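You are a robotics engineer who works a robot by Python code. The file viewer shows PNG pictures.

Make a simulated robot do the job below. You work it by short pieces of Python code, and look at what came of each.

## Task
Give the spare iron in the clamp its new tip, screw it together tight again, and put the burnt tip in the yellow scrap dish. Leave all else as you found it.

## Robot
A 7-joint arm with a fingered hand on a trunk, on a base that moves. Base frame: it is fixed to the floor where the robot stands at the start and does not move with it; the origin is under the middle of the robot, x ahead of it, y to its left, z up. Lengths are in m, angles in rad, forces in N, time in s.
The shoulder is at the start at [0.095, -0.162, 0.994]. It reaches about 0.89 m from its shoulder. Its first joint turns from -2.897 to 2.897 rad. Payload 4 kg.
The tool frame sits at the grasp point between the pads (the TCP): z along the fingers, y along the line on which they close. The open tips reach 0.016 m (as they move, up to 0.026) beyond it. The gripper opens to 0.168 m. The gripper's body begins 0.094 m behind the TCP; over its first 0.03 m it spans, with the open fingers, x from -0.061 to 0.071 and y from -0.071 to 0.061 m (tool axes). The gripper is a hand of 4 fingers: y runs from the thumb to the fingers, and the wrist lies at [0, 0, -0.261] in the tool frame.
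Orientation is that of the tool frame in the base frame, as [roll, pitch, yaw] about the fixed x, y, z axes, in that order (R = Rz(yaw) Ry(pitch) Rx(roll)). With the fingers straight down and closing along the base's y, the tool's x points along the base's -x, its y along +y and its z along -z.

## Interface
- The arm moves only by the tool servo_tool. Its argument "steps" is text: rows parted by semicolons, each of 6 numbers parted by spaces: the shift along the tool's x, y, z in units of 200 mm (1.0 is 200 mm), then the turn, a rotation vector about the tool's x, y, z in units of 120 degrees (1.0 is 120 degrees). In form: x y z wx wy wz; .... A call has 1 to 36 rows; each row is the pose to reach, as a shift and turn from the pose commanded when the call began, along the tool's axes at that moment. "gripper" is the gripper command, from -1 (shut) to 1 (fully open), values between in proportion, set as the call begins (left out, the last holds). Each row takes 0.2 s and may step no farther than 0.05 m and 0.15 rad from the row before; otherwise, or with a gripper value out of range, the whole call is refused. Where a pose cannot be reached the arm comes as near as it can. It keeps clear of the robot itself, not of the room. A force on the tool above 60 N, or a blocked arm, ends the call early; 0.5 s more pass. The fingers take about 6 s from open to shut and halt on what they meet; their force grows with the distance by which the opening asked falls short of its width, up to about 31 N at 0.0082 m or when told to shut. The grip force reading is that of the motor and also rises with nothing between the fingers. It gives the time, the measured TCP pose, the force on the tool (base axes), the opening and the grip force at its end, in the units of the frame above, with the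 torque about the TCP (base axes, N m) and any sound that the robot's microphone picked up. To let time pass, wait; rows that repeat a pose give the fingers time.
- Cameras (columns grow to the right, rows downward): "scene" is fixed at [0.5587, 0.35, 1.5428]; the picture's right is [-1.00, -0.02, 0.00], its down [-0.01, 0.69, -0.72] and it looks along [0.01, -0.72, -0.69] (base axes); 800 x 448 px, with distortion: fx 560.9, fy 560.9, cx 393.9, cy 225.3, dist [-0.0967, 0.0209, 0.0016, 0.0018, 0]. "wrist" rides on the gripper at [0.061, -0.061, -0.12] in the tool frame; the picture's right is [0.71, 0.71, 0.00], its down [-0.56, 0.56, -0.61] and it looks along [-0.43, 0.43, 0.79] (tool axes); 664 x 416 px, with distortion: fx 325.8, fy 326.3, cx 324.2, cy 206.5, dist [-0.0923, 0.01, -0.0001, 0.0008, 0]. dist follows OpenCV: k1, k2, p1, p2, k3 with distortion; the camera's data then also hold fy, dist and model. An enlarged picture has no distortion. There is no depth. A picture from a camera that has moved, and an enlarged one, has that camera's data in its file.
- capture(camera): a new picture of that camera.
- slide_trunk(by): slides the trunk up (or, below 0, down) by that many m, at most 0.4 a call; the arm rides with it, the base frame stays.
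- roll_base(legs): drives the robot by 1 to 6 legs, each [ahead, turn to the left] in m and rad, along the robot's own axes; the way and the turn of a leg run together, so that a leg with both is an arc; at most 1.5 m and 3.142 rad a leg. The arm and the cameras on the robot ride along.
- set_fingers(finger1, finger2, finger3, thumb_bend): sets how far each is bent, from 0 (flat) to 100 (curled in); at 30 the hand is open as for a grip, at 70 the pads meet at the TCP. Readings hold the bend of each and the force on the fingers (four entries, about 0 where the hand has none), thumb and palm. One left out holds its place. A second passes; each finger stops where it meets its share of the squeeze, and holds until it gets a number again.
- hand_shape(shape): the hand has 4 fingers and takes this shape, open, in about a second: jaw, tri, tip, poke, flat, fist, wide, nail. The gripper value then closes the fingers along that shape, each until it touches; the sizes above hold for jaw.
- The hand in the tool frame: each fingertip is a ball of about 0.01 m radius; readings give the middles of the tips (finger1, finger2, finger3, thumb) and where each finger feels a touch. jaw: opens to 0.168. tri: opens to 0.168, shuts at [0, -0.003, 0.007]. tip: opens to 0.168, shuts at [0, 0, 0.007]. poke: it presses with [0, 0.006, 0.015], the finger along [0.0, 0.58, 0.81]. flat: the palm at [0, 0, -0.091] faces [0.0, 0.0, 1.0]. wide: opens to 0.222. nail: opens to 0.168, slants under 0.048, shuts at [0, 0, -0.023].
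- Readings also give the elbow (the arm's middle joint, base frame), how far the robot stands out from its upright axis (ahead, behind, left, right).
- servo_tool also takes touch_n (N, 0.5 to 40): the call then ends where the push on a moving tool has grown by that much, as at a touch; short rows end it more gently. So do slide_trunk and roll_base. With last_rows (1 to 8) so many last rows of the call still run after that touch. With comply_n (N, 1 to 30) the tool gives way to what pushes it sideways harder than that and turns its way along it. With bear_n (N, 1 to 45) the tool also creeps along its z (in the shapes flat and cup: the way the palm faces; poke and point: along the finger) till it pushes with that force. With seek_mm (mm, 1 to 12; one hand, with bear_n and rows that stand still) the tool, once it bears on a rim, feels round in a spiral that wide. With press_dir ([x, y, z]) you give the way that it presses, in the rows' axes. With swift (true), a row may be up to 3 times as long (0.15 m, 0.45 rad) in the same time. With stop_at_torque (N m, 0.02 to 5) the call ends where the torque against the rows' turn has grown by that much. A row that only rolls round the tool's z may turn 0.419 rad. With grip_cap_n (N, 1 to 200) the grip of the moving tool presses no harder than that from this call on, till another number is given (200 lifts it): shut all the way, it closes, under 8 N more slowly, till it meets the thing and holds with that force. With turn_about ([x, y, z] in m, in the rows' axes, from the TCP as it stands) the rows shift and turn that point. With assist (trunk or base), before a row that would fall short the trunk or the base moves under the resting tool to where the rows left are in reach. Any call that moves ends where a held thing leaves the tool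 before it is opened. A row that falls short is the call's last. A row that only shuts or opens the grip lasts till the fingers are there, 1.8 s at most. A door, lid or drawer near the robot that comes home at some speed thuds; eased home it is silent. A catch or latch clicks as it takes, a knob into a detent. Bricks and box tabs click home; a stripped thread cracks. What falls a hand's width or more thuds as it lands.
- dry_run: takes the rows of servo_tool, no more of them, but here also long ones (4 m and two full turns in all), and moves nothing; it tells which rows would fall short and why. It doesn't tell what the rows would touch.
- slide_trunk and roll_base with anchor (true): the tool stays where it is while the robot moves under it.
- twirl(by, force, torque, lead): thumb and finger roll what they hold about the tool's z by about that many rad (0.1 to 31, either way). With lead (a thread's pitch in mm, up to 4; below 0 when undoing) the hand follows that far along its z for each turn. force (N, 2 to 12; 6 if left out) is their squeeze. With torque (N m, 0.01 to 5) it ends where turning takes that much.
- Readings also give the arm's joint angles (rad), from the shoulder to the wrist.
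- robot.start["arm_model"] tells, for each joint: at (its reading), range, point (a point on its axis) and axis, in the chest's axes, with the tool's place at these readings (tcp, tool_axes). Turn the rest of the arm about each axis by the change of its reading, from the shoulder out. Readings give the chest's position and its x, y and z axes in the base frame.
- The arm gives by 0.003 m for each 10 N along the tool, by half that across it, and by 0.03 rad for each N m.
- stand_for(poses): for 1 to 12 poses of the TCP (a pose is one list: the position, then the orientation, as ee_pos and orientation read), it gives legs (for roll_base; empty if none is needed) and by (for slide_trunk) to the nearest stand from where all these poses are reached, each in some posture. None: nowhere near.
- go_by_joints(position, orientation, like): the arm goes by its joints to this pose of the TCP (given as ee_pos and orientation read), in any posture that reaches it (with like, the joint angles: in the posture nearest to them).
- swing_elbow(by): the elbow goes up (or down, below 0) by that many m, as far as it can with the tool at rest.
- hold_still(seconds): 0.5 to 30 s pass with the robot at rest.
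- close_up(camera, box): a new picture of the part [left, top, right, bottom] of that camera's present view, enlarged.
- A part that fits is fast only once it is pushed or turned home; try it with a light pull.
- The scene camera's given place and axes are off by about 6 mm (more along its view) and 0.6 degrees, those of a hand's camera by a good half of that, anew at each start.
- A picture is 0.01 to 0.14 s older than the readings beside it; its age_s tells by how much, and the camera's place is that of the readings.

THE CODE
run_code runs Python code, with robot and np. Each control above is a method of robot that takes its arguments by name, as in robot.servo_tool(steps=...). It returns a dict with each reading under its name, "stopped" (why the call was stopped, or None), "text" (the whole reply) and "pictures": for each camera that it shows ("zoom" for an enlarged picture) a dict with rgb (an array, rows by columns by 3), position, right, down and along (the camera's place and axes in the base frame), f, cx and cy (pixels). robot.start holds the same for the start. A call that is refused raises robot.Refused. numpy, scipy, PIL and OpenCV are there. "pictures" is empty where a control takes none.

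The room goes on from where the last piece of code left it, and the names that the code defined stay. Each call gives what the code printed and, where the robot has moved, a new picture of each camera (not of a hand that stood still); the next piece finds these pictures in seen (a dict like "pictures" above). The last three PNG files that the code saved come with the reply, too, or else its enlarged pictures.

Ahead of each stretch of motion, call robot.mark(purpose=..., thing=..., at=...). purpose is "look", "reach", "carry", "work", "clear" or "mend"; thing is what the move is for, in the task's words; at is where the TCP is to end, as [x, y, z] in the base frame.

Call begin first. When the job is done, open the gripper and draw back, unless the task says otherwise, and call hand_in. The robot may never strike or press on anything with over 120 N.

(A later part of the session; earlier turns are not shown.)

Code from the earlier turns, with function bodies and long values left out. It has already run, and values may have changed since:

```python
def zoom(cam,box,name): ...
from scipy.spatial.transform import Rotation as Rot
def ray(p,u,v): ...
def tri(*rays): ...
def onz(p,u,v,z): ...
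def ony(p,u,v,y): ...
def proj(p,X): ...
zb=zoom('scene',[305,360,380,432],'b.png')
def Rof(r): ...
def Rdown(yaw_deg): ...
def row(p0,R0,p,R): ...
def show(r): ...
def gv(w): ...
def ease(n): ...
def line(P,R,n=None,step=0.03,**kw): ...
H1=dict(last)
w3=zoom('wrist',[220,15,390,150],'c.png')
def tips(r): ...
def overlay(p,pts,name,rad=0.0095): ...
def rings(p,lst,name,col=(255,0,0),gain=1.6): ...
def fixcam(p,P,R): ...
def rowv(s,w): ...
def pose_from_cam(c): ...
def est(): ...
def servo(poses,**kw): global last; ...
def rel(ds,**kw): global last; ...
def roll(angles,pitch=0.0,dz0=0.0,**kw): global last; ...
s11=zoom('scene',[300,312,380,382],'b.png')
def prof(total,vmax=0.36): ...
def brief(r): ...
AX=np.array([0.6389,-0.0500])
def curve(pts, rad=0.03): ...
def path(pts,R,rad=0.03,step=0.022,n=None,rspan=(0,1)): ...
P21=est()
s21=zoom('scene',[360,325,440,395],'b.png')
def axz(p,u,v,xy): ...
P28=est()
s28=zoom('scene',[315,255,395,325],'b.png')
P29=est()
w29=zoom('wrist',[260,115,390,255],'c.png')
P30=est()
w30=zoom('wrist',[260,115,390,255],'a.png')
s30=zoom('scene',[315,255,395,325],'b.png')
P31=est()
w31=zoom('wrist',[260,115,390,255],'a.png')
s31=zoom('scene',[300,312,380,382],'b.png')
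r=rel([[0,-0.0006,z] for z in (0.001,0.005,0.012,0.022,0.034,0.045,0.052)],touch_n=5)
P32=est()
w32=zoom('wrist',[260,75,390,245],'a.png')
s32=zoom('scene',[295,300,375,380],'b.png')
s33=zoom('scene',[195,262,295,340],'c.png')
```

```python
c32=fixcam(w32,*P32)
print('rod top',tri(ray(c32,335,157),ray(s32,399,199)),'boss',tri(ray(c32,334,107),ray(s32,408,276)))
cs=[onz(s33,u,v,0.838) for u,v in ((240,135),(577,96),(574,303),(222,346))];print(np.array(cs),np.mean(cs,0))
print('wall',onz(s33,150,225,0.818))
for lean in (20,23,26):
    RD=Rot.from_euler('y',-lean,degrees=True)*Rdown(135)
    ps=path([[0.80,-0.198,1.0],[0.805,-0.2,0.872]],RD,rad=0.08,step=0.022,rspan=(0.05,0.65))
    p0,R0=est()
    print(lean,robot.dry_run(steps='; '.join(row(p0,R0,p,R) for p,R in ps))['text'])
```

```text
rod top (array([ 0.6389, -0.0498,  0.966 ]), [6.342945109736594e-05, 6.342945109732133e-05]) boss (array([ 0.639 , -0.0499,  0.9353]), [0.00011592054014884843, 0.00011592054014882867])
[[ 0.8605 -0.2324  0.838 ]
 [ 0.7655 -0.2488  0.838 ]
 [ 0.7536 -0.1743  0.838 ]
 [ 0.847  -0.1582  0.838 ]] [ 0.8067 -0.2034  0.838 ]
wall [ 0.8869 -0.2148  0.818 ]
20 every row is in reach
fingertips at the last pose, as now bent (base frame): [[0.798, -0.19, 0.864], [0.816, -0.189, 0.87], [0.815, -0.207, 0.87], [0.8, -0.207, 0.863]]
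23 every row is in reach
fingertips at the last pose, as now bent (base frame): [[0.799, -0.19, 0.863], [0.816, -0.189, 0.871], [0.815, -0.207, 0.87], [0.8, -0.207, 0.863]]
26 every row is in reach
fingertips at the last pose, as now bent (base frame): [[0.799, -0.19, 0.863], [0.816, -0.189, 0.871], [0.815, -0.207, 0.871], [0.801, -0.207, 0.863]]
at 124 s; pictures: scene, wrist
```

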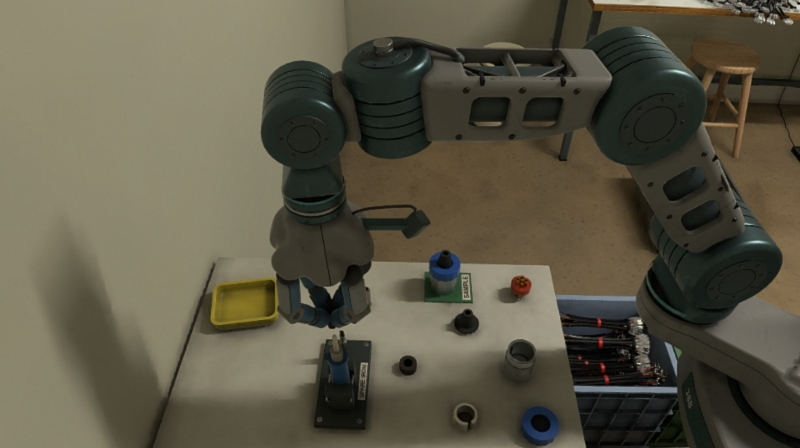

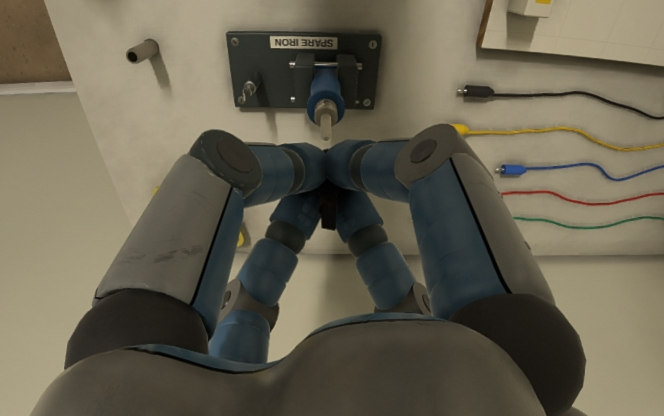

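```python
RD=Rot.from_euler('y',-23,degrees=True)*Rdown(135)
robot.mark(purpose='carry',thing="the burnt tip",at=[0.808,-0.202,0.862])
r=servo(path([[0.80,-0.2,1.0],[0.808,-0.202,0.872]],RD,rad=0.08,step=0.022,rspan=(0.05,0.65)));brief(r)
P34=est();print(P34[0])
s34=zoom('scene',[185,250,305,340],'a.png');rings(s34,[],'a.png')
```

```text
{'stopped': None, 'clock': 127.8, 'ee_pos': [0.8091, -0.202, 0.8729], 'orientation': [2.85, 0.279, 2.32], 'mean force': None, 'wrist_force': [-0.6, 0.1, 0.3], 'moment': [-0.01, 0.03, -0.02], 'width': 0.0061, 'finger forces': [4.7, 4.6, 5.6, 0.0, 4.8, 0.0]} j7 -0.883
    touch: [[0.0053, 0.0016, 0.0061], [-0.0013, 0.0072, 0.0052], [-0.0033, 0.0004, 0.0052], [0.0014, -0.0031, 0.0066]]
    joints allow a turn about the tool's z of: [3.84, -2.094]
[ 0.8093 -0.2016  0.8724]
at 128 s; pictures: scene, wrist, a.png
```

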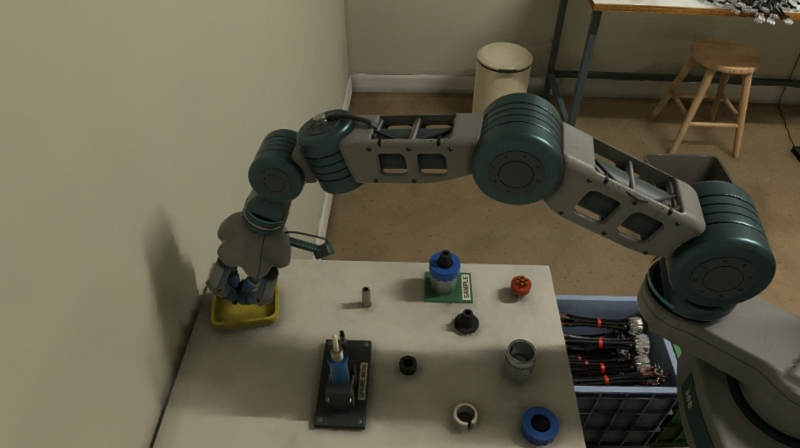

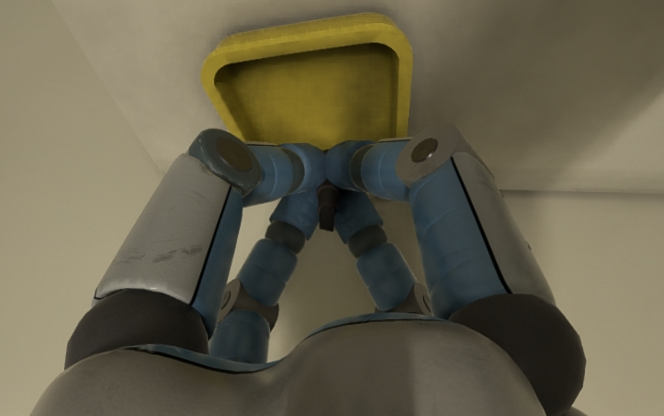

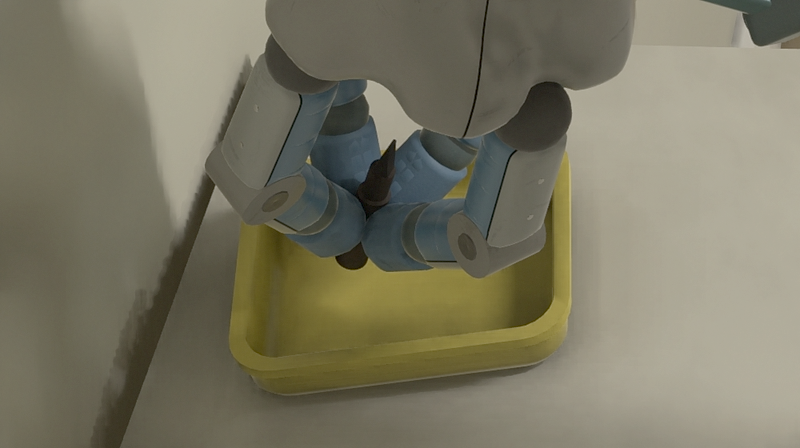

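```python
r=rel([[0,0,-z] for z in (0.003,0.007,0.010,0.012)],touch_n=2);brief(r)
robot.mark(purpose='clear',thing="the burnt tip",at=[0.808,-0.202,0.861])
r=rel([[0,0,0]],gripper=gv(0.032));brief(r)
s35=zoom('scene',[185,250,305,340],'a.png');rings(s35,[],'a.png')
```

```text
{'stopped': None, 'clock': 129.1, 'ee_pos': [0.8093, -0.2021, 0.8608], 'orientation': [2.849, 0.276, 2.321], 'mean force': None, 'wrist_force': [0.6, 0.2, -0.2], 'moment': [-0.02, 0.0, 0.0], 'width': 0.0061, 'finger forces': [4.8, 4.7, 5.5, 0.0, 4.7, 0.0]} j7 -0.887
    touch: [[0.0056, 0.0007, 0.0058], [-0.0006, 0.0072, 0.006], [-0.0044, -0.0003, 0.0065], [0.0001, -0.0032, 0.0061]]
    joints allow a turn about the tool's z of: [3.84, -2.094]
{'stopped': None, 'clock': 130.3, 'ee_pos': [0.8092, -0.2021, 0.861], 'orientation': [2.851, 0.278, 2.319], 'mean force': [0.21, 0.33, -0.28], 'wrist_force': [-0.3, -0.7, 1.2], 'moment': [-0.02, -0.01, -0.03], 'width': 0.032, 'finger forces': [0.1, 0.0, 0.0, 0.0, 0.0, 0.0]} j7 -0.887
    joints allow a turn about the tool's z of: [3.84, -2.094]
at 131 s; pictures: scene, wrist, a.png
```

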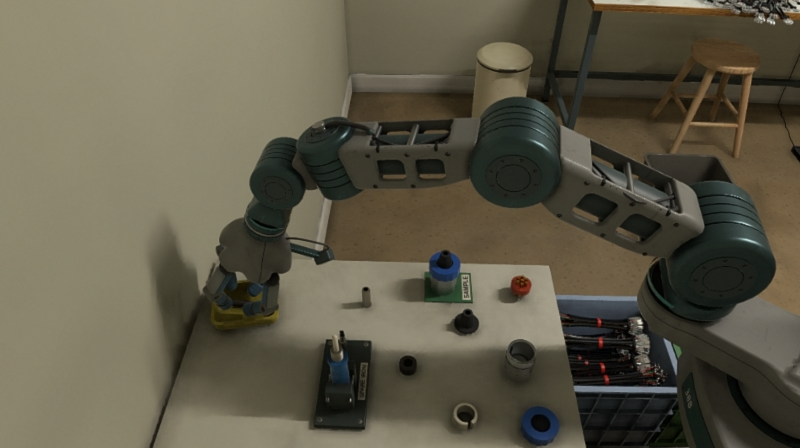

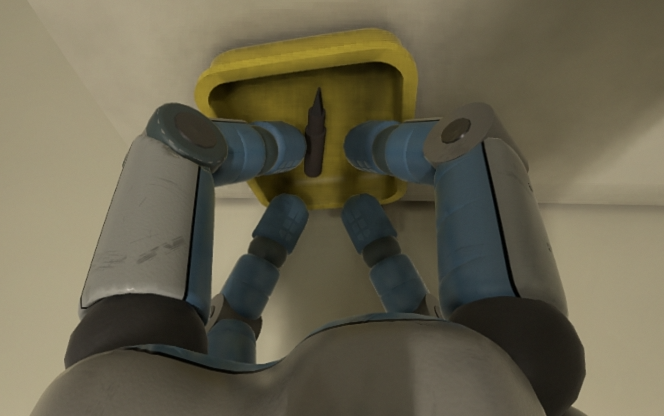

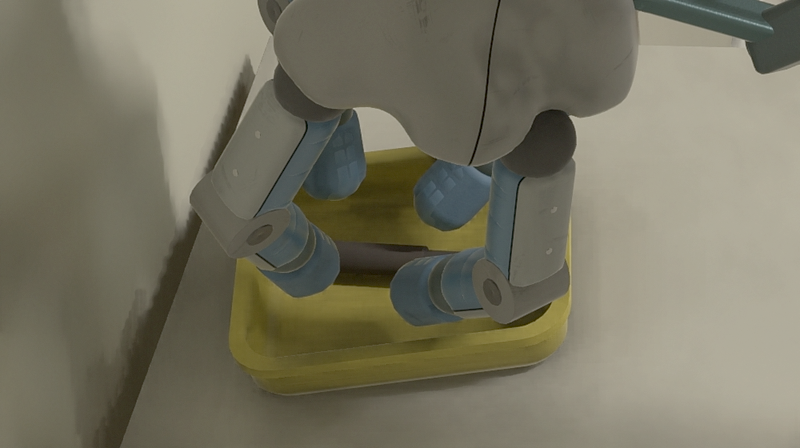

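```python
yb=onz(zb,390,304,0.8255)[1];print(yb)
print('block top',ony(zb,380,200,yb),'screw end',ony(zb,309,253,yb+0.005),ony(zb,446,257,yb+0.005))
c3=fixcam(w3,[0.640,-0.0486,1.044],Rof(H1))
print('screw ends',tri(ray(zb,446,257),ray(c3,491,142)),tri(ray(zb,309,253),ray(c3,483,241)))
for z in (0.85,): print('far ends',onz(c3,291,136,z),onz(c3,294,236,z))
zt=ony(zb,380,200,yb)[2]
print('far top corners',onz(s32,512,337,zt),onz(c3,302,140,zt),onz(c3,305,260,zt))
c21=s21
print('palm',ony(s21,190,10,-0.0976),ony(s21,688,50,-0.0976),P21[0])
print('palm2',ony(s28,233,30,-0.216),ony(s28,686,5,-0.216),P28[0])
for u,v in ((700,150),(690,180),(645,157),(600,195),(560,245),(520,290),(490,303),(440,260)): print((ony(s11,u,v,-0.05)-np.array([0.639,-0.05,0.941])))
```

```text
-0.02485785499176113
block top [ 0.6381 -0.0249  0.8719] screw end [ 0.6543 -0.0199  0.8575] [ 0.6242 -0.0199  0.8567]
screw ends (array([ 0.6242, -0.0188,  0.8588]), [0.0002826353124790257, 0.00028263531247915214]) (array([ 0.6542, -0.0194,  0.8583]), [3.1381393135809446e-05, 3.138139313589602e-05])
far ends [ 0.6249 -0.0799  0.85  ] [ 0.6554 -0.0809  0.85  ]
far top corners [ 0.6199 -0.0744  0.8719] [ 0.621  -0.0746  0.8719] [ 0.6557 -0.0756  0.8719]
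palm [ 0.6031 -0.0976  0.9199] [ 0.496  -0.0976  0.9079] [ 0.5469 -0.0976  0.8374]
palm2 [ 0.6662 -0.216   0.9231] [ 0.5597 -0.216   0.9337] [ 0.6138 -0.2161  0.8479]
[-0.0652  0.      0.0268]
[-0.0632  0.      0.0166]
[-0.0544  0.      0.0242]
[-0.0453  0.      0.011 ]
[-0.0367  0.     -0.0069]
[-0.0279  0.     -0.0235]
[-0.0215  0.     -0.0285]
[-0.0121  0.     -0.0129]
at 131 s; pictures: none, as the robot has not moved
```

```python
NT=np.array([0.6412,-0.115])
RT=Rdown(137)
ps=path([[0.785,-0.2,0.93],[0.645,-0.19,0.93],[NT[0],NT[1],0.928],[NT[0],NT[1],0.908]],RT,rad=[0.04,0.035,0.016],step=0.018,rspan=(0.15,0.7))
p0,R0=est()
t=robot.dry_run(steps='; '.join(row(p0,R0,p,R) for p,R in ps))['text'];print(t)
assert t.startswith('every row')
robot.mark(purpose='reach',thing="the new tip",at=[NT[0],NT[1],0.8737])
r=servo(ps,gripper=gv(0.026));brief(r)
P36=est();print(P36[0],P36[1].as_euler('xyz'))
w36=zoom('wrist',[260,95,390,235],'a.png');rings(fixcam(w36,*P36),[(NT[0],NT[1],0.8612,0.0055),(NT[0],NT[1],0.8253,0.0055),(NT[0],NT[1],0.8735,0.0042)],'a.png')
s36=zoom('scene',[290,280,400,390],'b.png');rings(s36,[],'b.png')
```

```text
every row is in reach
fingertips at the last pose, as now bent (base frame): [[0.621, -0.096, 0.9], [0.658, -0.095, 0.9], [0.659, -0.132, 0.901], [0.623, -0.133, 0.9]]
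{'stopped': None, 'clock': 134.3, 'ee_pos': [0.6398, -0.1144, 0.9056], 'orientation': [3.141, 0.0, 2.392], 'mean force': None, 'wrist_force': [-0.6, 0.1, -0.1], 'moment': [0.02, 0.02, 0.01], 'width': 0.0257, 'finger forces': [0.0, 0.1, 0.0, 0.1, 0.0, 0.0]} j7 -0.805
    joints allow a turn about the tool's z of: [3.84, -2.269]
[ 0.6398 -0.1143  0.9063] [ 3.1412 -0.0007  2.3916]
at 134 s; pictures: scene, wrist, a.png, b.png
```

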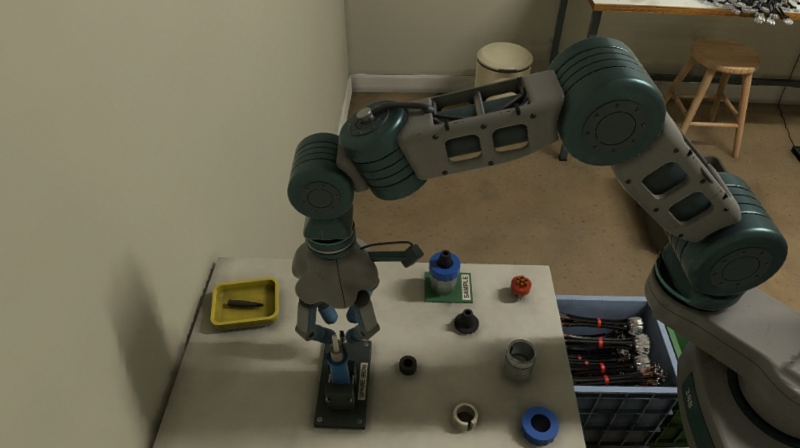

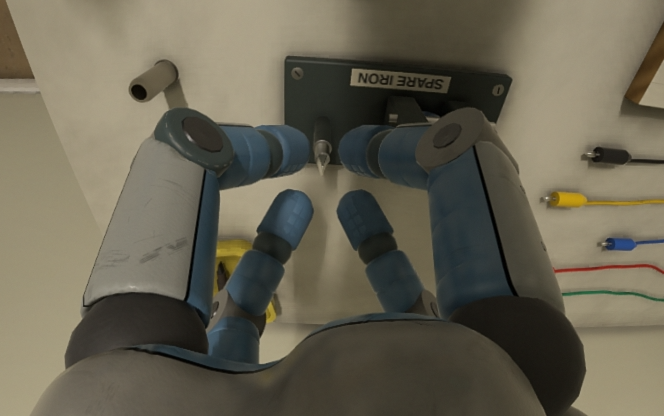

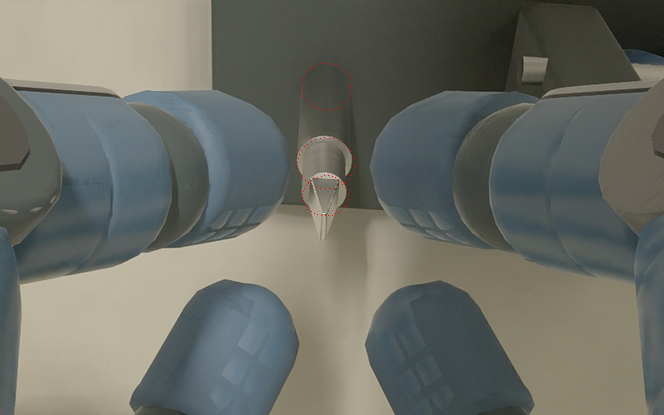

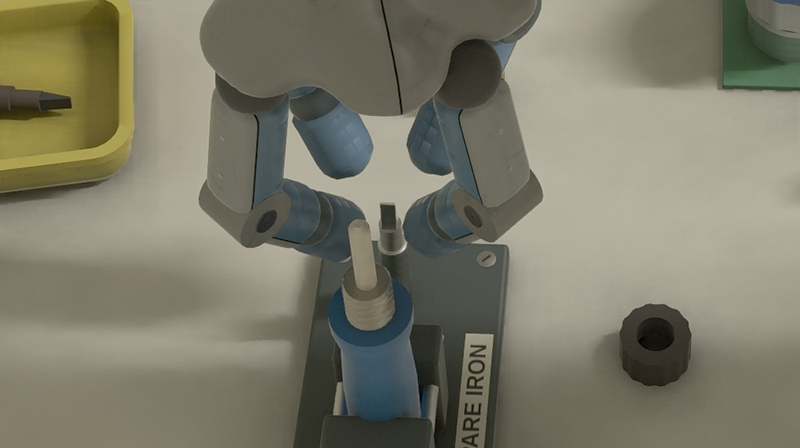

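```python
D=np.array([0.001,-0.0012,-0.0326])
r=rel([D*[min(1,2*s),min(1,2*s),s] for s in ease(5)],touch_n=3,gripper=gv(0.02));brief(r)
P37=est();print(P37[0],P37[1].as_euler('xyz'))
w37=zoom('wrist',[260,115,390,255],'a.png');rings(fixcam(w37,*P37),[(P37[0][0],P37[0][1],0.8612,0.0055),(P37[0][0],P37[0][1],0.8253,0.0055),(P37[0][0],P37[0][1],0.8735,0.0042)],'a.png')
s37=zoom('scene',[305,295,390,375],'b.png');rings(s37,[],'b.png')
```

```text
{'stopped': None, 'clock': 136.3, 'ee_pos': [0.6421, -0.1152, 0.8745], 'orientation': [3.14, 0.0, 2.392], 'mean force': None, 'wrist_force': [-1.0, -0.4, 0.6], 'moment': [0.01, 0.01, 0.03], 'width': 0.0188, 'finger forces': [0.1, 0.0, 0.1, 0.1, 0.0, 0.0]} j7 -0.806
    joints allow a turn about the tool's z of: [3.84, -2.094]
[ 0.6421 -0.1155  0.8744] [3.1397 0.0004 2.3922]
at 136 s; pictures: scene, wrist, a.png, b.png
```

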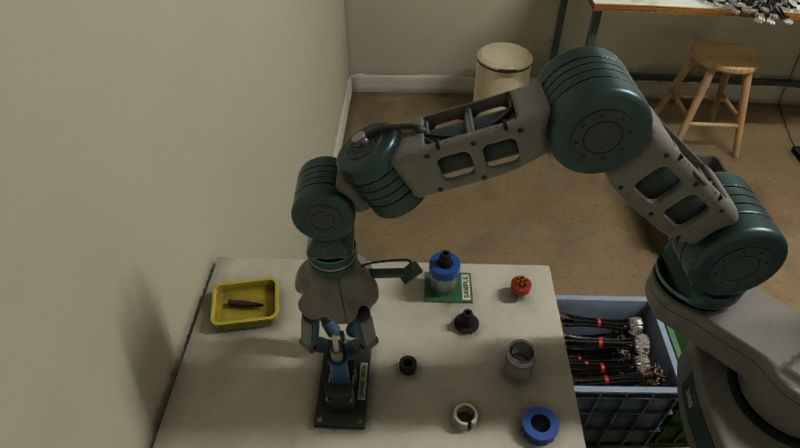

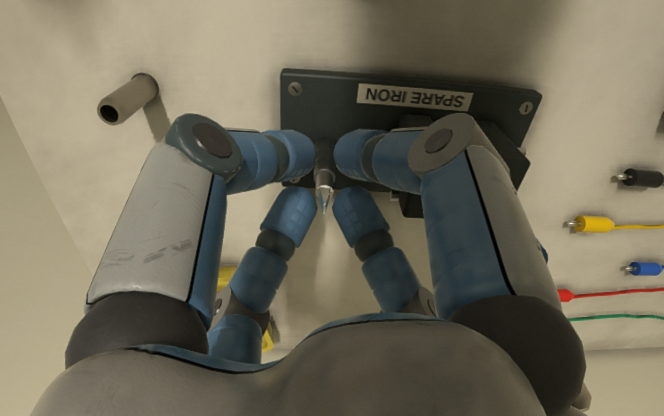

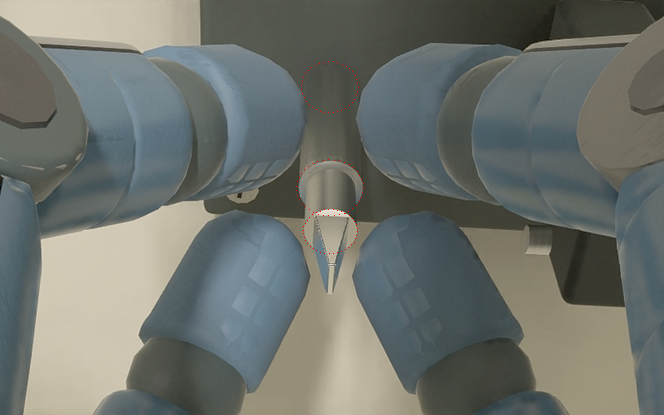

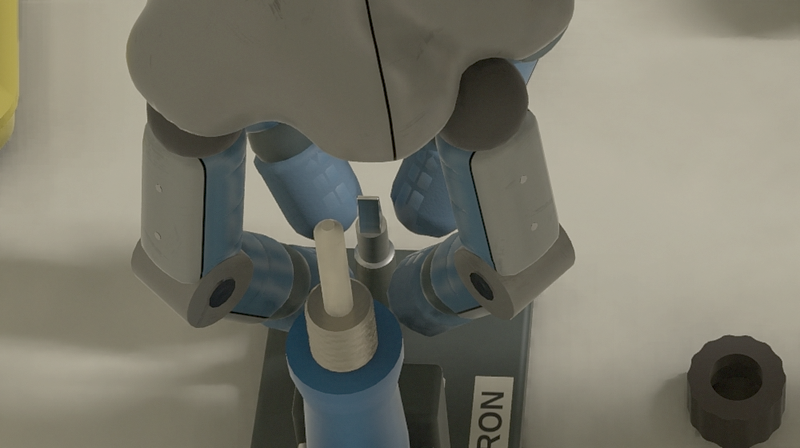

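```python
r=rel([[0,0,0]]*2,gripper=-1,grip_cap_n=7);brief(r);print(r['fingertips'],r['bend'])
P38=est();print(P38[0],P38[1].as_euler('xyz'))
w38=zoom('wrist',[260,115,390,255],'a.png');rings(w38,[],'a.png')
s38=zoom('scene',[305,295,390,375],'b.png');rings(s38,[],'b.png')
```

```text
{'stopped': None, 'clock': 137.6, 'ee_pos': [0.6419, -0.1154, 0.8749], 'orientation': [3.141, 0.0, 2.392], 'mean force': [-0.34, -0.11, 0.77], 'wrist_force': [-0.9, -0.4, 1.2], 'moment': [0.0, 0.03, 0.02], 'width': 0.0042, 'finger forces': [6.2, 6.5, 5.8, 0.0, 6.8, 0.0]} j7 -0.806
    touch: [[0.0038, 0.0006, 0.007], [-0.0009, 0.0061, 0.0087], [-0.0054, 0.0021, 0.0082], [-0.0003, -0.0025, 0.0083]]
    joints allow a turn about the tool's z of: [3.84, -2.094]
[[0.0099, 0.0004, 0.0055], [0.0004, 0.0134, 0.0074], [-0.0115, 0.0005, 0.0062], [0.0001, -0.0092, 0.0057]] [70.0, 69.0, 69.0, 69.0]
[ 0.6419 -0.1157  0.8748] [3.1404 0.0004 2.3922]
at 138 s; pictures: scene, wrist, a.png, b.png
```

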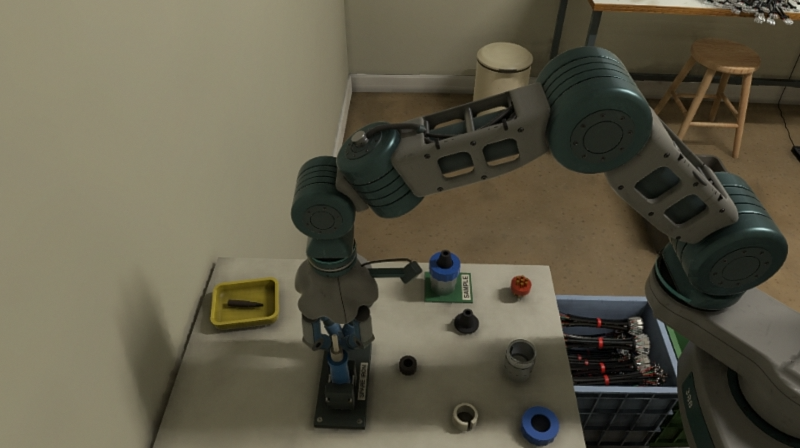

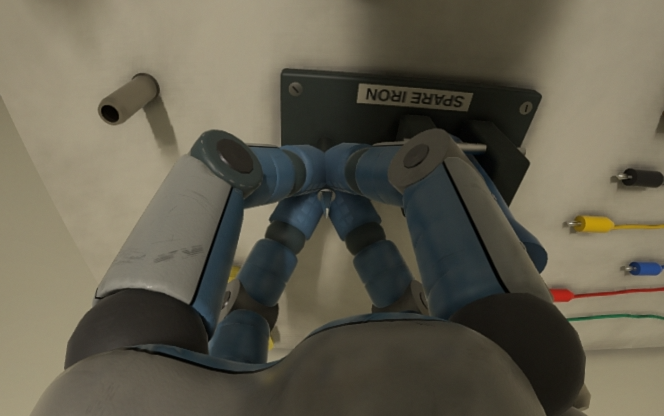

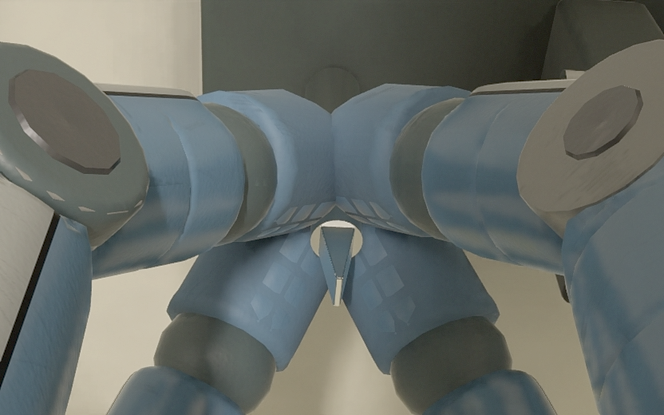

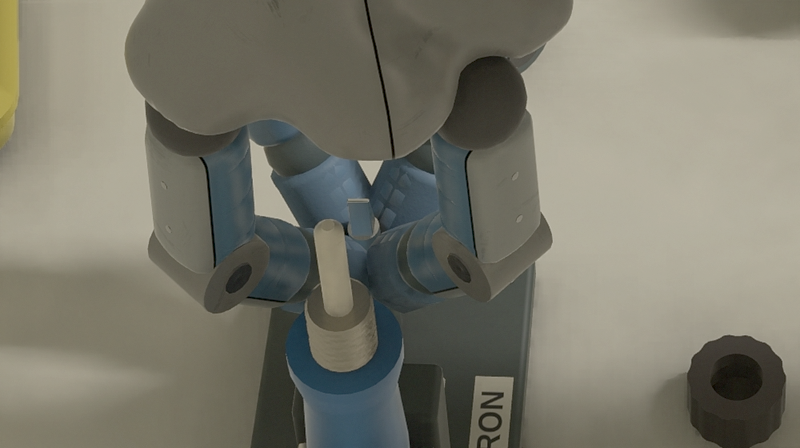

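```python
print(tri(ray(fixcam(w37,*P37),331,279),ray(s37,368,197)),tri(ray(fixcam(w38,*P37),338,291),ray(s38,357,200)))
robot.mark(purpose='carry',thing="the new tip",at=[AX[0],AX[1],0.985])
r=rel([[0,0,z] for z in (0.002,0.007,0.015,0.026,0.038)],touch_n=4);brief(r)
P39=est();print(P39[0])
w39=zoom('wrist',[280,125,370,235],'a.png');rings(w39,[],'a.png')
s39=zoom('scene',[305,295,390,375],'b.png');rings(s39,[],'b.png')
```

```text
(array([ 0.6413, -0.1151,  0.8858]), [0.0004164908467309664, 0.0004164908467310927]) (array([ 0.6439, -0.1141,  0.8856]), [0.00020590671580613063, 0.00020590671580622905])
{'stopped': None, 'clock': 139.8, 'ee_pos': [0.6421, -0.1146, 0.9126], 'orientation': [3.14, 0.0, 2.392], 'mean force': None, 'wrist_force': [0.1, 0.0, -0.2], 'moment': [0.0, 0.01, -0.02], 'width': 0.0042, 'finger forces': [5.7, 6.7, 5.9, 0.0, 5.2, 0.0]} j7 -0.812
    touch: [[0.0042, 0.0006, 0.0077], [-0.0018, 0.0059, 0.008], [-0.0048, 0.002, 0.0078], [-0.0002, -0.0033, 0.0079]]
    joints allow a turn about the tool's z of: [4.014, -2.094]
[ 0.6422 -0.115   0.9129]
at 140 s; pictures: scene, wrist, a.png, b.png
```

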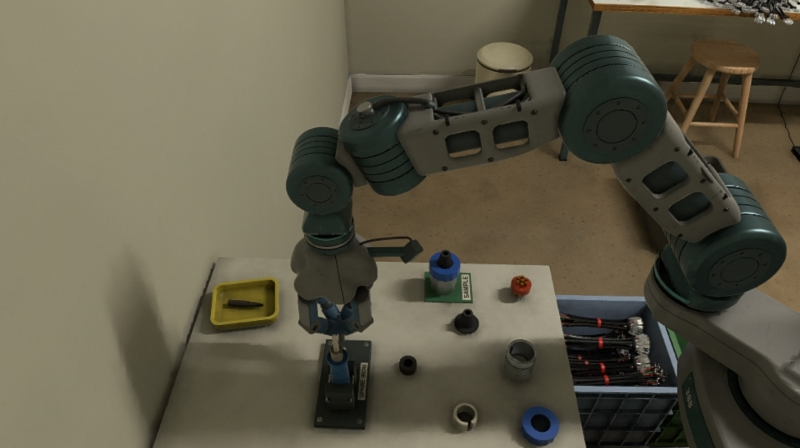

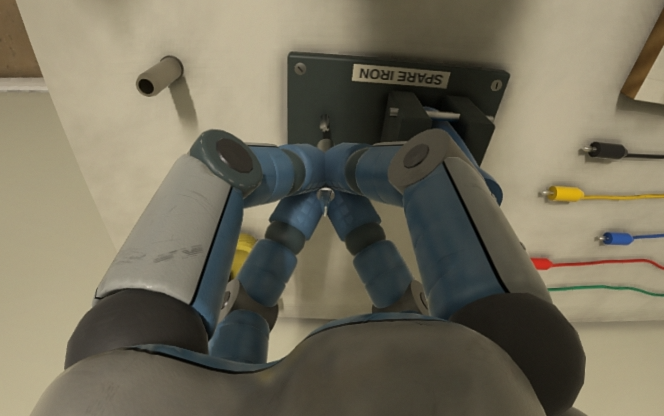

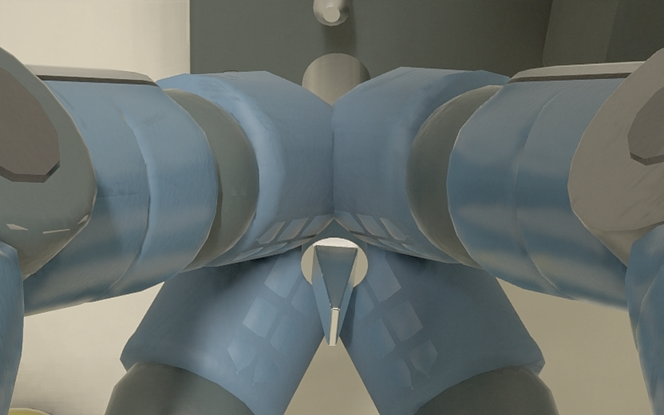

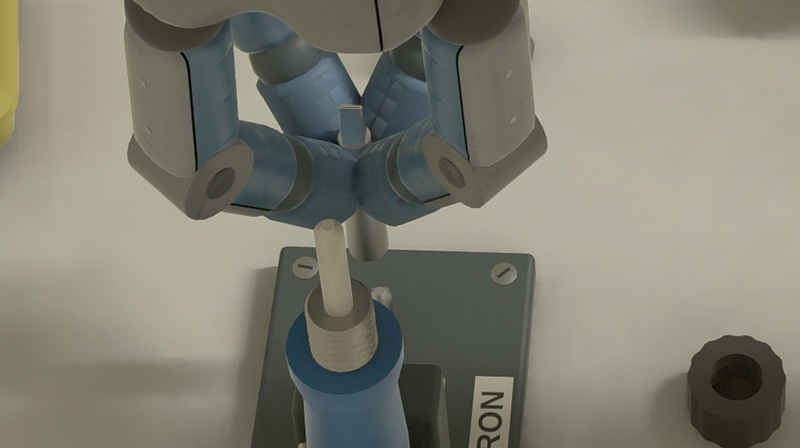

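```python
c39=fixcam(w39,*P39)
A,e1=tri(ray(c39,334,327),ray(s39,350,107));B,e2=tri(ray(c39,336,85),ray(s39,369,245))
print(A,e1,B,e2,A-B)
print('ref',tri(ray(fixcam(w37,*P37),331,279),ray(s37,368,197))[0])
Bt=P39[1].inv().apply(B-P39[0]);At=P39[1].inv().apply(A-P39[0]);print(At,Bt)
rings(c39,[(B[0],B[1],B[2],0.0052)],'a.png')
sz=zoom('scene',[325,305,365,350],'b.png');rings(sz,[(B[0],B[1],B[2],0.0052)],'b.png')
```

```text
[ 0.643  -0.1143  0.9243] [0.00017411991584270688, 0.00017411991584280646] [ 0.6423 -0.1137  0.8666] [0.0005224480303905595, 0.0005224480303902869] [ 0.0007 -0.0007  0.0577]
ref [ 0.6413 -0.1151  0.8858]
[-0.0001  0.0011 -0.0114] [0.0008 0.001  0.0463]
at 140 s; pictures: a.png, b.png
```

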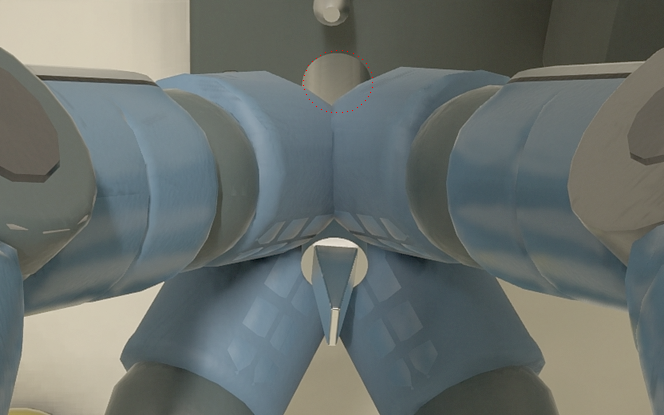

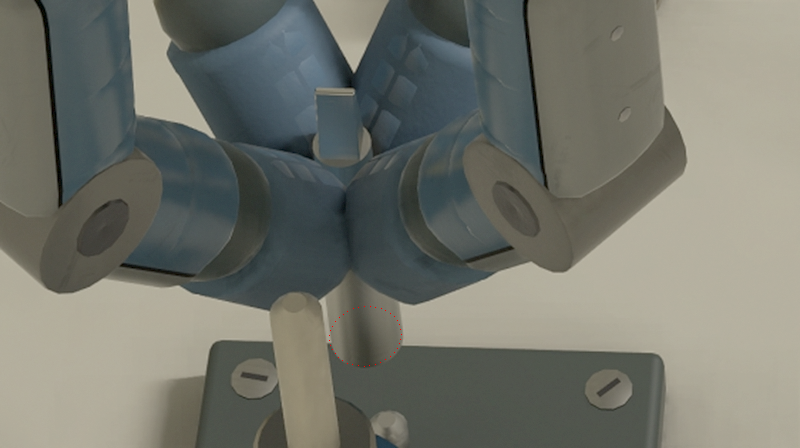

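```python
HP=np.array([0.6388,-0.051])
r=servo(path([[P39[0][0],P39[0][1],1.036],[HP[0],HP[1],1.036],[HP[0],HP[1],1.026]],RT,rad=[0.035,0.01],step=0.018));brief(r)
P40=est();print(P40[0],P40[1].as_euler('xyz'))
w40=zoom('wrist',[290,95,360,165],'a.png');rings(w40,[],'a.png')
w41=zoom('wrist',[280,125,370,235],'c.png');rings(w41,[],'c.png')
s40=zoom('scene',[300,295,370,365],'b.png');rings(s40,[],'b.png')
```

```text
{'stopped': None, 'clock': 142.6, 'ee_pos': [0.6369, -0.052, 1.0237], 'orientation': [3.14, 0.0, 2.392], 'mean force': None, 'wrist_force': [-0.2, 0.2, -0.1], 'moment': [0.01, 0.02, 0.02], 'width': 0.004, 'finger forces': [5.6, 7.2, 5.8, 0.0, 5.4, 0.0]} j7 -0.705
    touch: [[0.004, 0.0004, 0.0087], [-0.0014, 0.0064, 0.0079], [-0.0044, 0.0009, 0.0075], [0.0, -0.003, 0.0088]]
    joints allow a turn about the tool's z of: [3.84, -3.491]
[ 0.6382 -0.0513  1.0244] [3.1409 0.0001 2.3925]
at 143 s; pictures: scene, wrist, a.png, c.png, b.png
```

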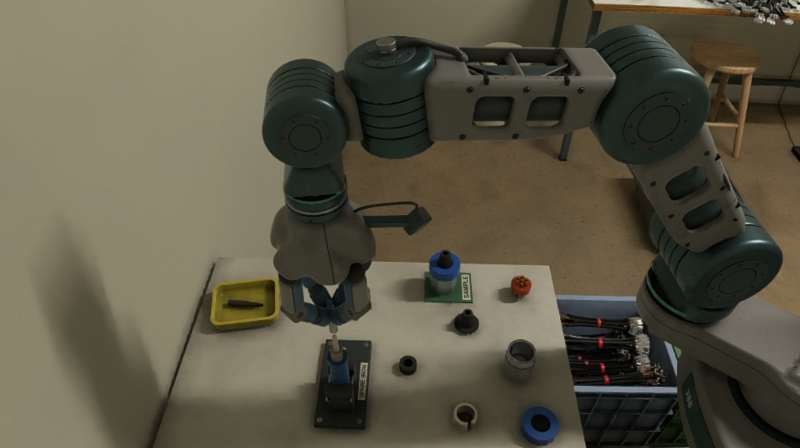

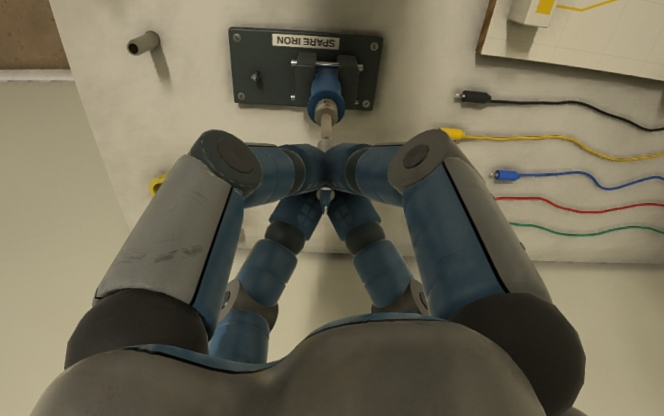

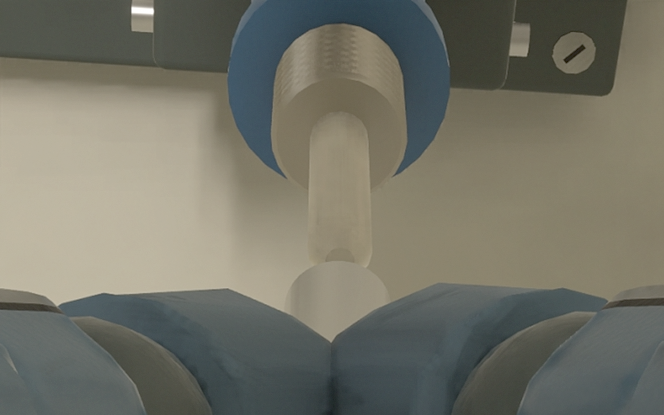

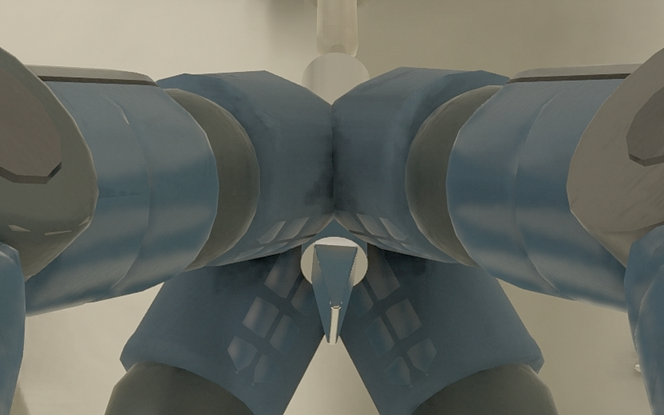

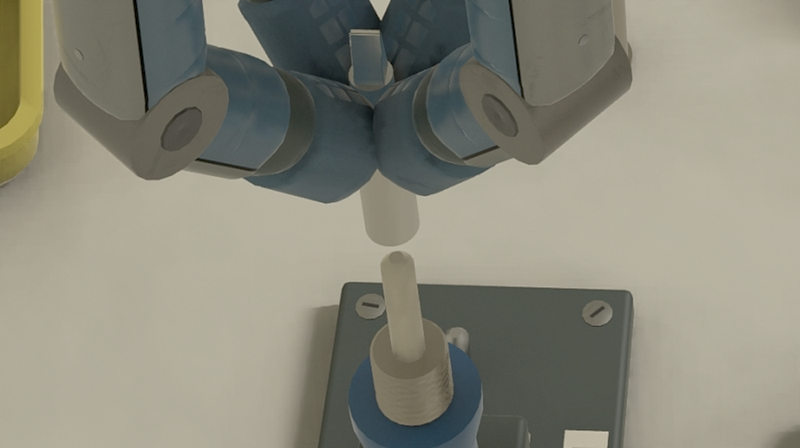

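```python
robot.mark(purpose='carry',thing="the new tip",at=[0.6385,-0.051,0.983])
r=rel([[0,0.00035,-z] for z in (0.002,0.005,0.008,0.011,0.014,0.018,0.023,0.028,0.033,0.037,0.039,0.0405,0.042,0.0435,0.045,0.0465)],touch_n=2);brief(r)
P42=est();print(P42[0])
w42=zoom('wrist',[280,115,370,235],'a.png');rings(w42,[],'a.png')
s42=zoom('scene',[300,312,380,382],'b.png');rings(s42,[],'b.png')
```

```text
{'stopped': "stopped in row 16: the force on the tool changed by as much as was asked; the commanded pose now lies on the row's line, as far along as the tool got", 'clock': 146.2, 'ee_pos': [0.639, -0.0507, 0.9834], 'orientation': [3.14, 0.0, 2.392], 'mean force': None, 'wrist_force': [-0.2, 0.3, 1.0], 'moment': [0.0, 0.01, 0.02], 'width': 0.0031, 'finger forces': [5.8, 7.2, 6.3, 0.1, 6.0, 0.0]} j7 -0.698
    touch: [[0.0042, 0.0018, 0.0079], [-0.0008, 0.006, 0.0067], [-0.0051, 0.0007, 0.0076], [-0.0008, -0.003, 0.0087]]
    joints allow a turn about the tool's z of: [3.84, -2.269]
    stopped in row 16: the force on the tool changed by as much as was asked; the commanded pose now lies on the row's line, as far along as the tool got
[ 0.6382 -0.0512  0.9834]
at 146 s; pictures: scene, wrist, a.png, b.png
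```

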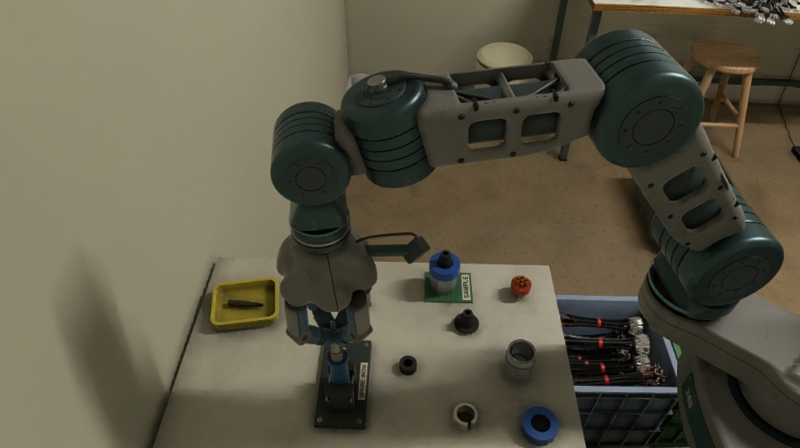

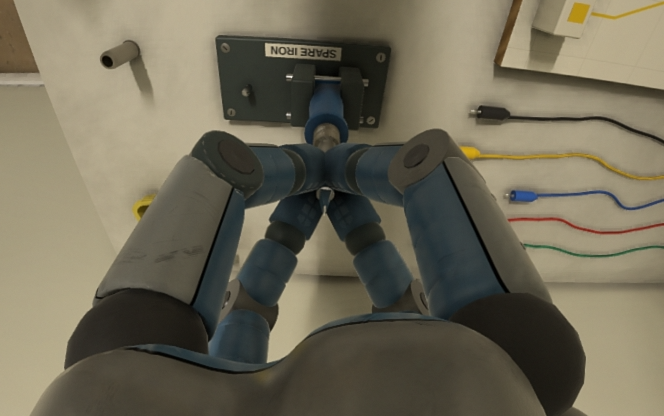

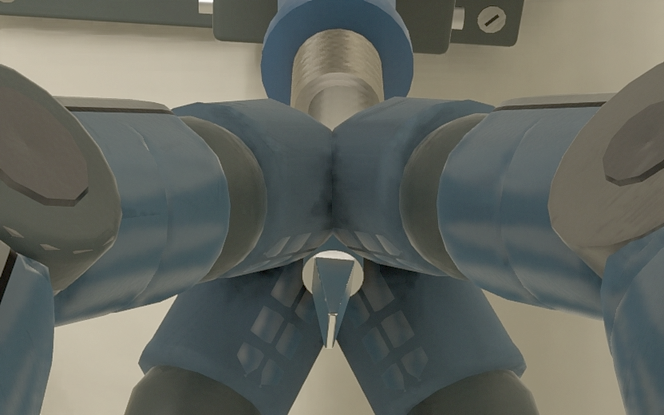

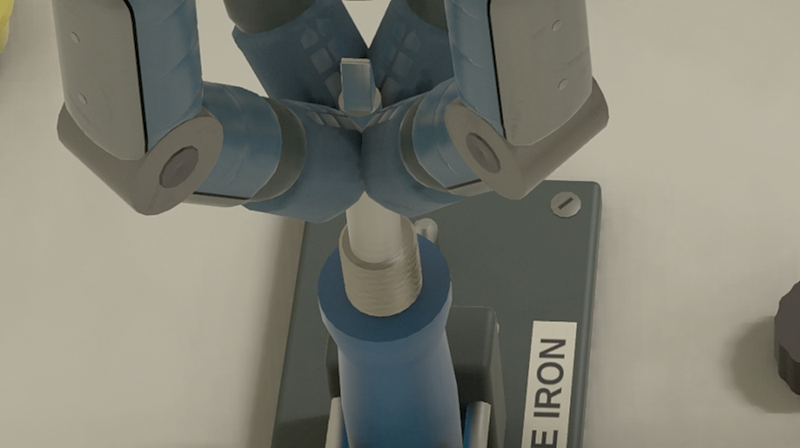

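```python
robot.mark(purpose='clear',thing="the new tip",at=[0.6385,-0.051,0.983])
r=rel([[0,0,0]],gripper=gv(0.032));brief(r)
s43=zoom('scene',[300,312,380,382],'c.png');rings(s43,[],'c.png')
assert r['width']>0.026
SP=np.array([0.6135,-0.2153])
robot.mark(purpose='reach',thing="the iron's sleeve",at=[SP[0],SP[1],0.848])
p0,_=est()
r=servo(path([[p0[0],p0[1],1.045],[SP[0],SP[1],0.98],[SP[0],SP[1],0.849]],Rdown(135),rad=[0.03,0.07],step=0.021));brief(r)
P44=est();print(P44[0],P44[1].as_euler('xyz'))
w44=zoom('wrist',[260,115,390,255],'a.png');rings(w44,[],'a.png')
s44=zoom('scene',[315,255,395,325],'b.png');rings(s44,[],'b.png')
```

```text
{'stopped': None, 'clock': 147.3, 'ee_pos': [0.6391, -0.0507, 0.983], 'orientation': [3.14, 0.0, 2.392], 'mean force': [-0.1, -0.06, 0.45], 'wrist_force': [0.4, 0.1, 0.0], 'moment': [0.02, 0.01, 0.0], 'width': 0.0317, 'finger forces': [0.1, 0.0, 0.0, 0.0, 0.0, 0.0]} j7 -0.696
    joints allow a turn about the tool's z of: [3.84, -2.269]
{'stopped': None, 'clock': 151.0, 'ee_pos': [0.6134, -0.2153, 0.8482], 'orientation': [-3.139, 0.001, 2.36], 'mean force': None, 'wrist_force': [-0.5, -0.2, -0.1], 'moment': [-0.03, 0.02, -0.03], 'width': 0.0315, 'finger forces': [0.1, 0.1, 0.0, 0.1, 0.1, 0.1]} j7 -0.97
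    joints allow a turn about the tool's z of: [4.189, -2.094]
[ 0.6136 -0.2155  0.8476] [-3.1376  0.0003  2.3597]
at 151 s; pictures: scene, wrist, c.png, a.png, b.png
```

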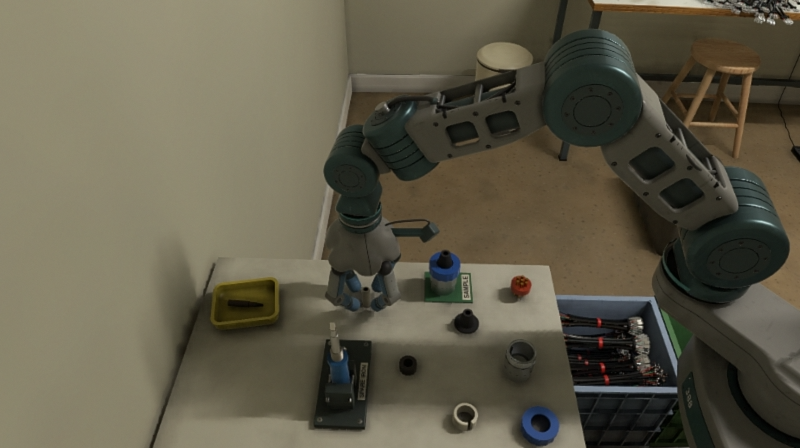

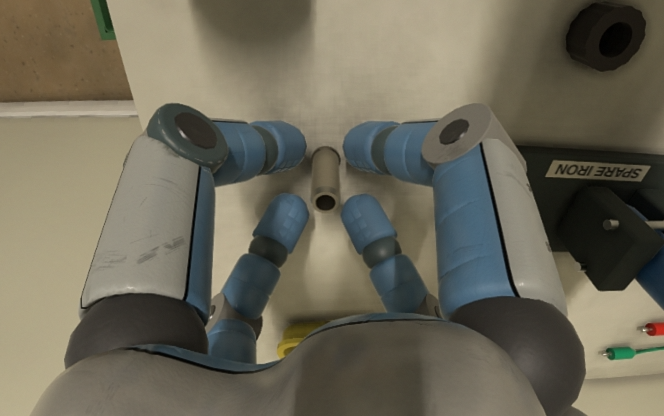

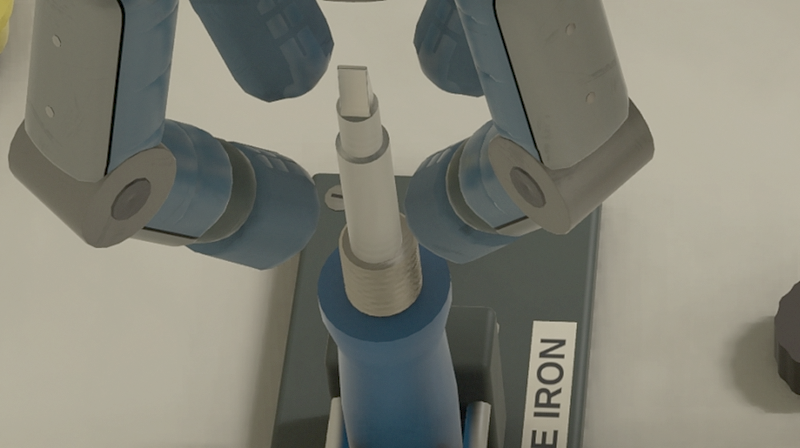

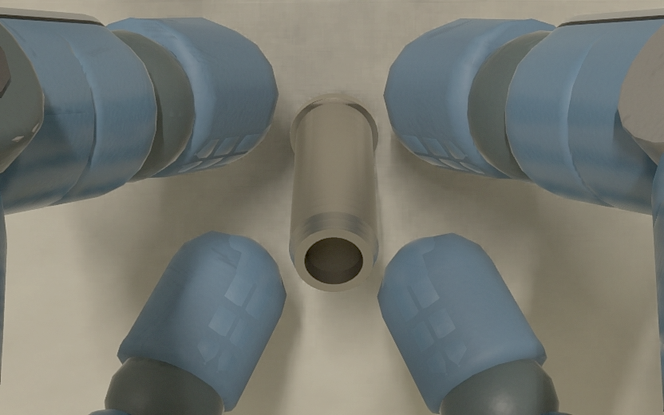

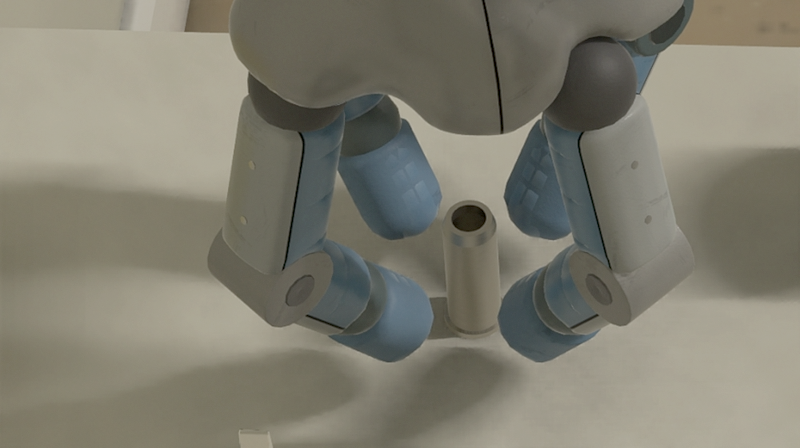

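```python
r=rel([[0,0,0]]*2,gripper=-1,grip_cap_n=8);brief(r)
w45=zoom('wrist',[260,115,390,255],'c.png');rings(w45,[],'c.png')
assert 0.007<r['width']<0.013 and min(r['finger forces'][i] for i in (0,1,2,4))>2
robot.mark(purpose='carry',thing="the iron's sleeve",at=[AX[0],AX[1],0.967])
p0,_=est()
r=servo(path([[p0[0],p0[1],1.0],[AX[0],AX[1]-0.05,1.05],[AX[0],AX[1],1.05],[AX[0],AX[1],1.039]],Rdown(135),rad=[0.07,0.03,0.011],step=0.02));brief(r)
P46=est();print(P46[0],P46[1].as_euler('xyz'))
w46=zoom('wrist',[280,95,370,225],'a.png');rings(w46,[],'a.png')
s46=zoom('scene',[300,287,370,357],'b.png');rings(s46,[],'b.png')
```

```text
{'stopped': None, 'clock': 152.8, 'ee_pos': [0.6132, -0.2152, 0.8485], 'orientation': [-3.139, 0.001, 2.36], 'mean force': [-0.27, -0.13, 0.29], 'wrist_force': [-0.7, 0.1, -0.4], 'moment': [0.03, 0.01, 0.01], 'width': 0.0086, 'finger forces': [7.2, 7.2, 7.3, 0.0, 7.3, 0.1]} j7 -0.97
    touch: [[0.0061, 0.0012, 0.0056], [0.0007, 0.0093, 0.0062], [-0.0081, -0.0002, 0.0058], [-0.0006, -0.0048, 0.0058]]
    joints allow a turn about the tool's z of: [4.189, -2.094]
{'stopped': None, 'clock': 156.7, 'ee_pos': [0.6378, -0.0496, 1.0407], 'orientation': [3.133, 0.0, 2.349], 'mean force': None, 'wrist_force': [0.1, 0.2, -0.8], 'moment': [0.02, 0.04, -0.01], 'width': 0.0087, 'finger forces': [7.1, 7.1, 7.1, 0.0, 7.2, 0.1]} j7 -0.635
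    touch: [[0.0059, 0.0011, 0.0062], [0.0013, 0.0092, 0.006], [-0.0075, -0.0003, 0.0058], [-0.0007, -0.0051, 0.0058]]
    joints allow a turn about the tool's z of: [3.84, -3.316]
[ 0.6385 -0.0498  1.0404] [3.1338 0.0002 2.3488]
at 157 s; pictures: scene, wrist, c.png, a.png, b.png
```

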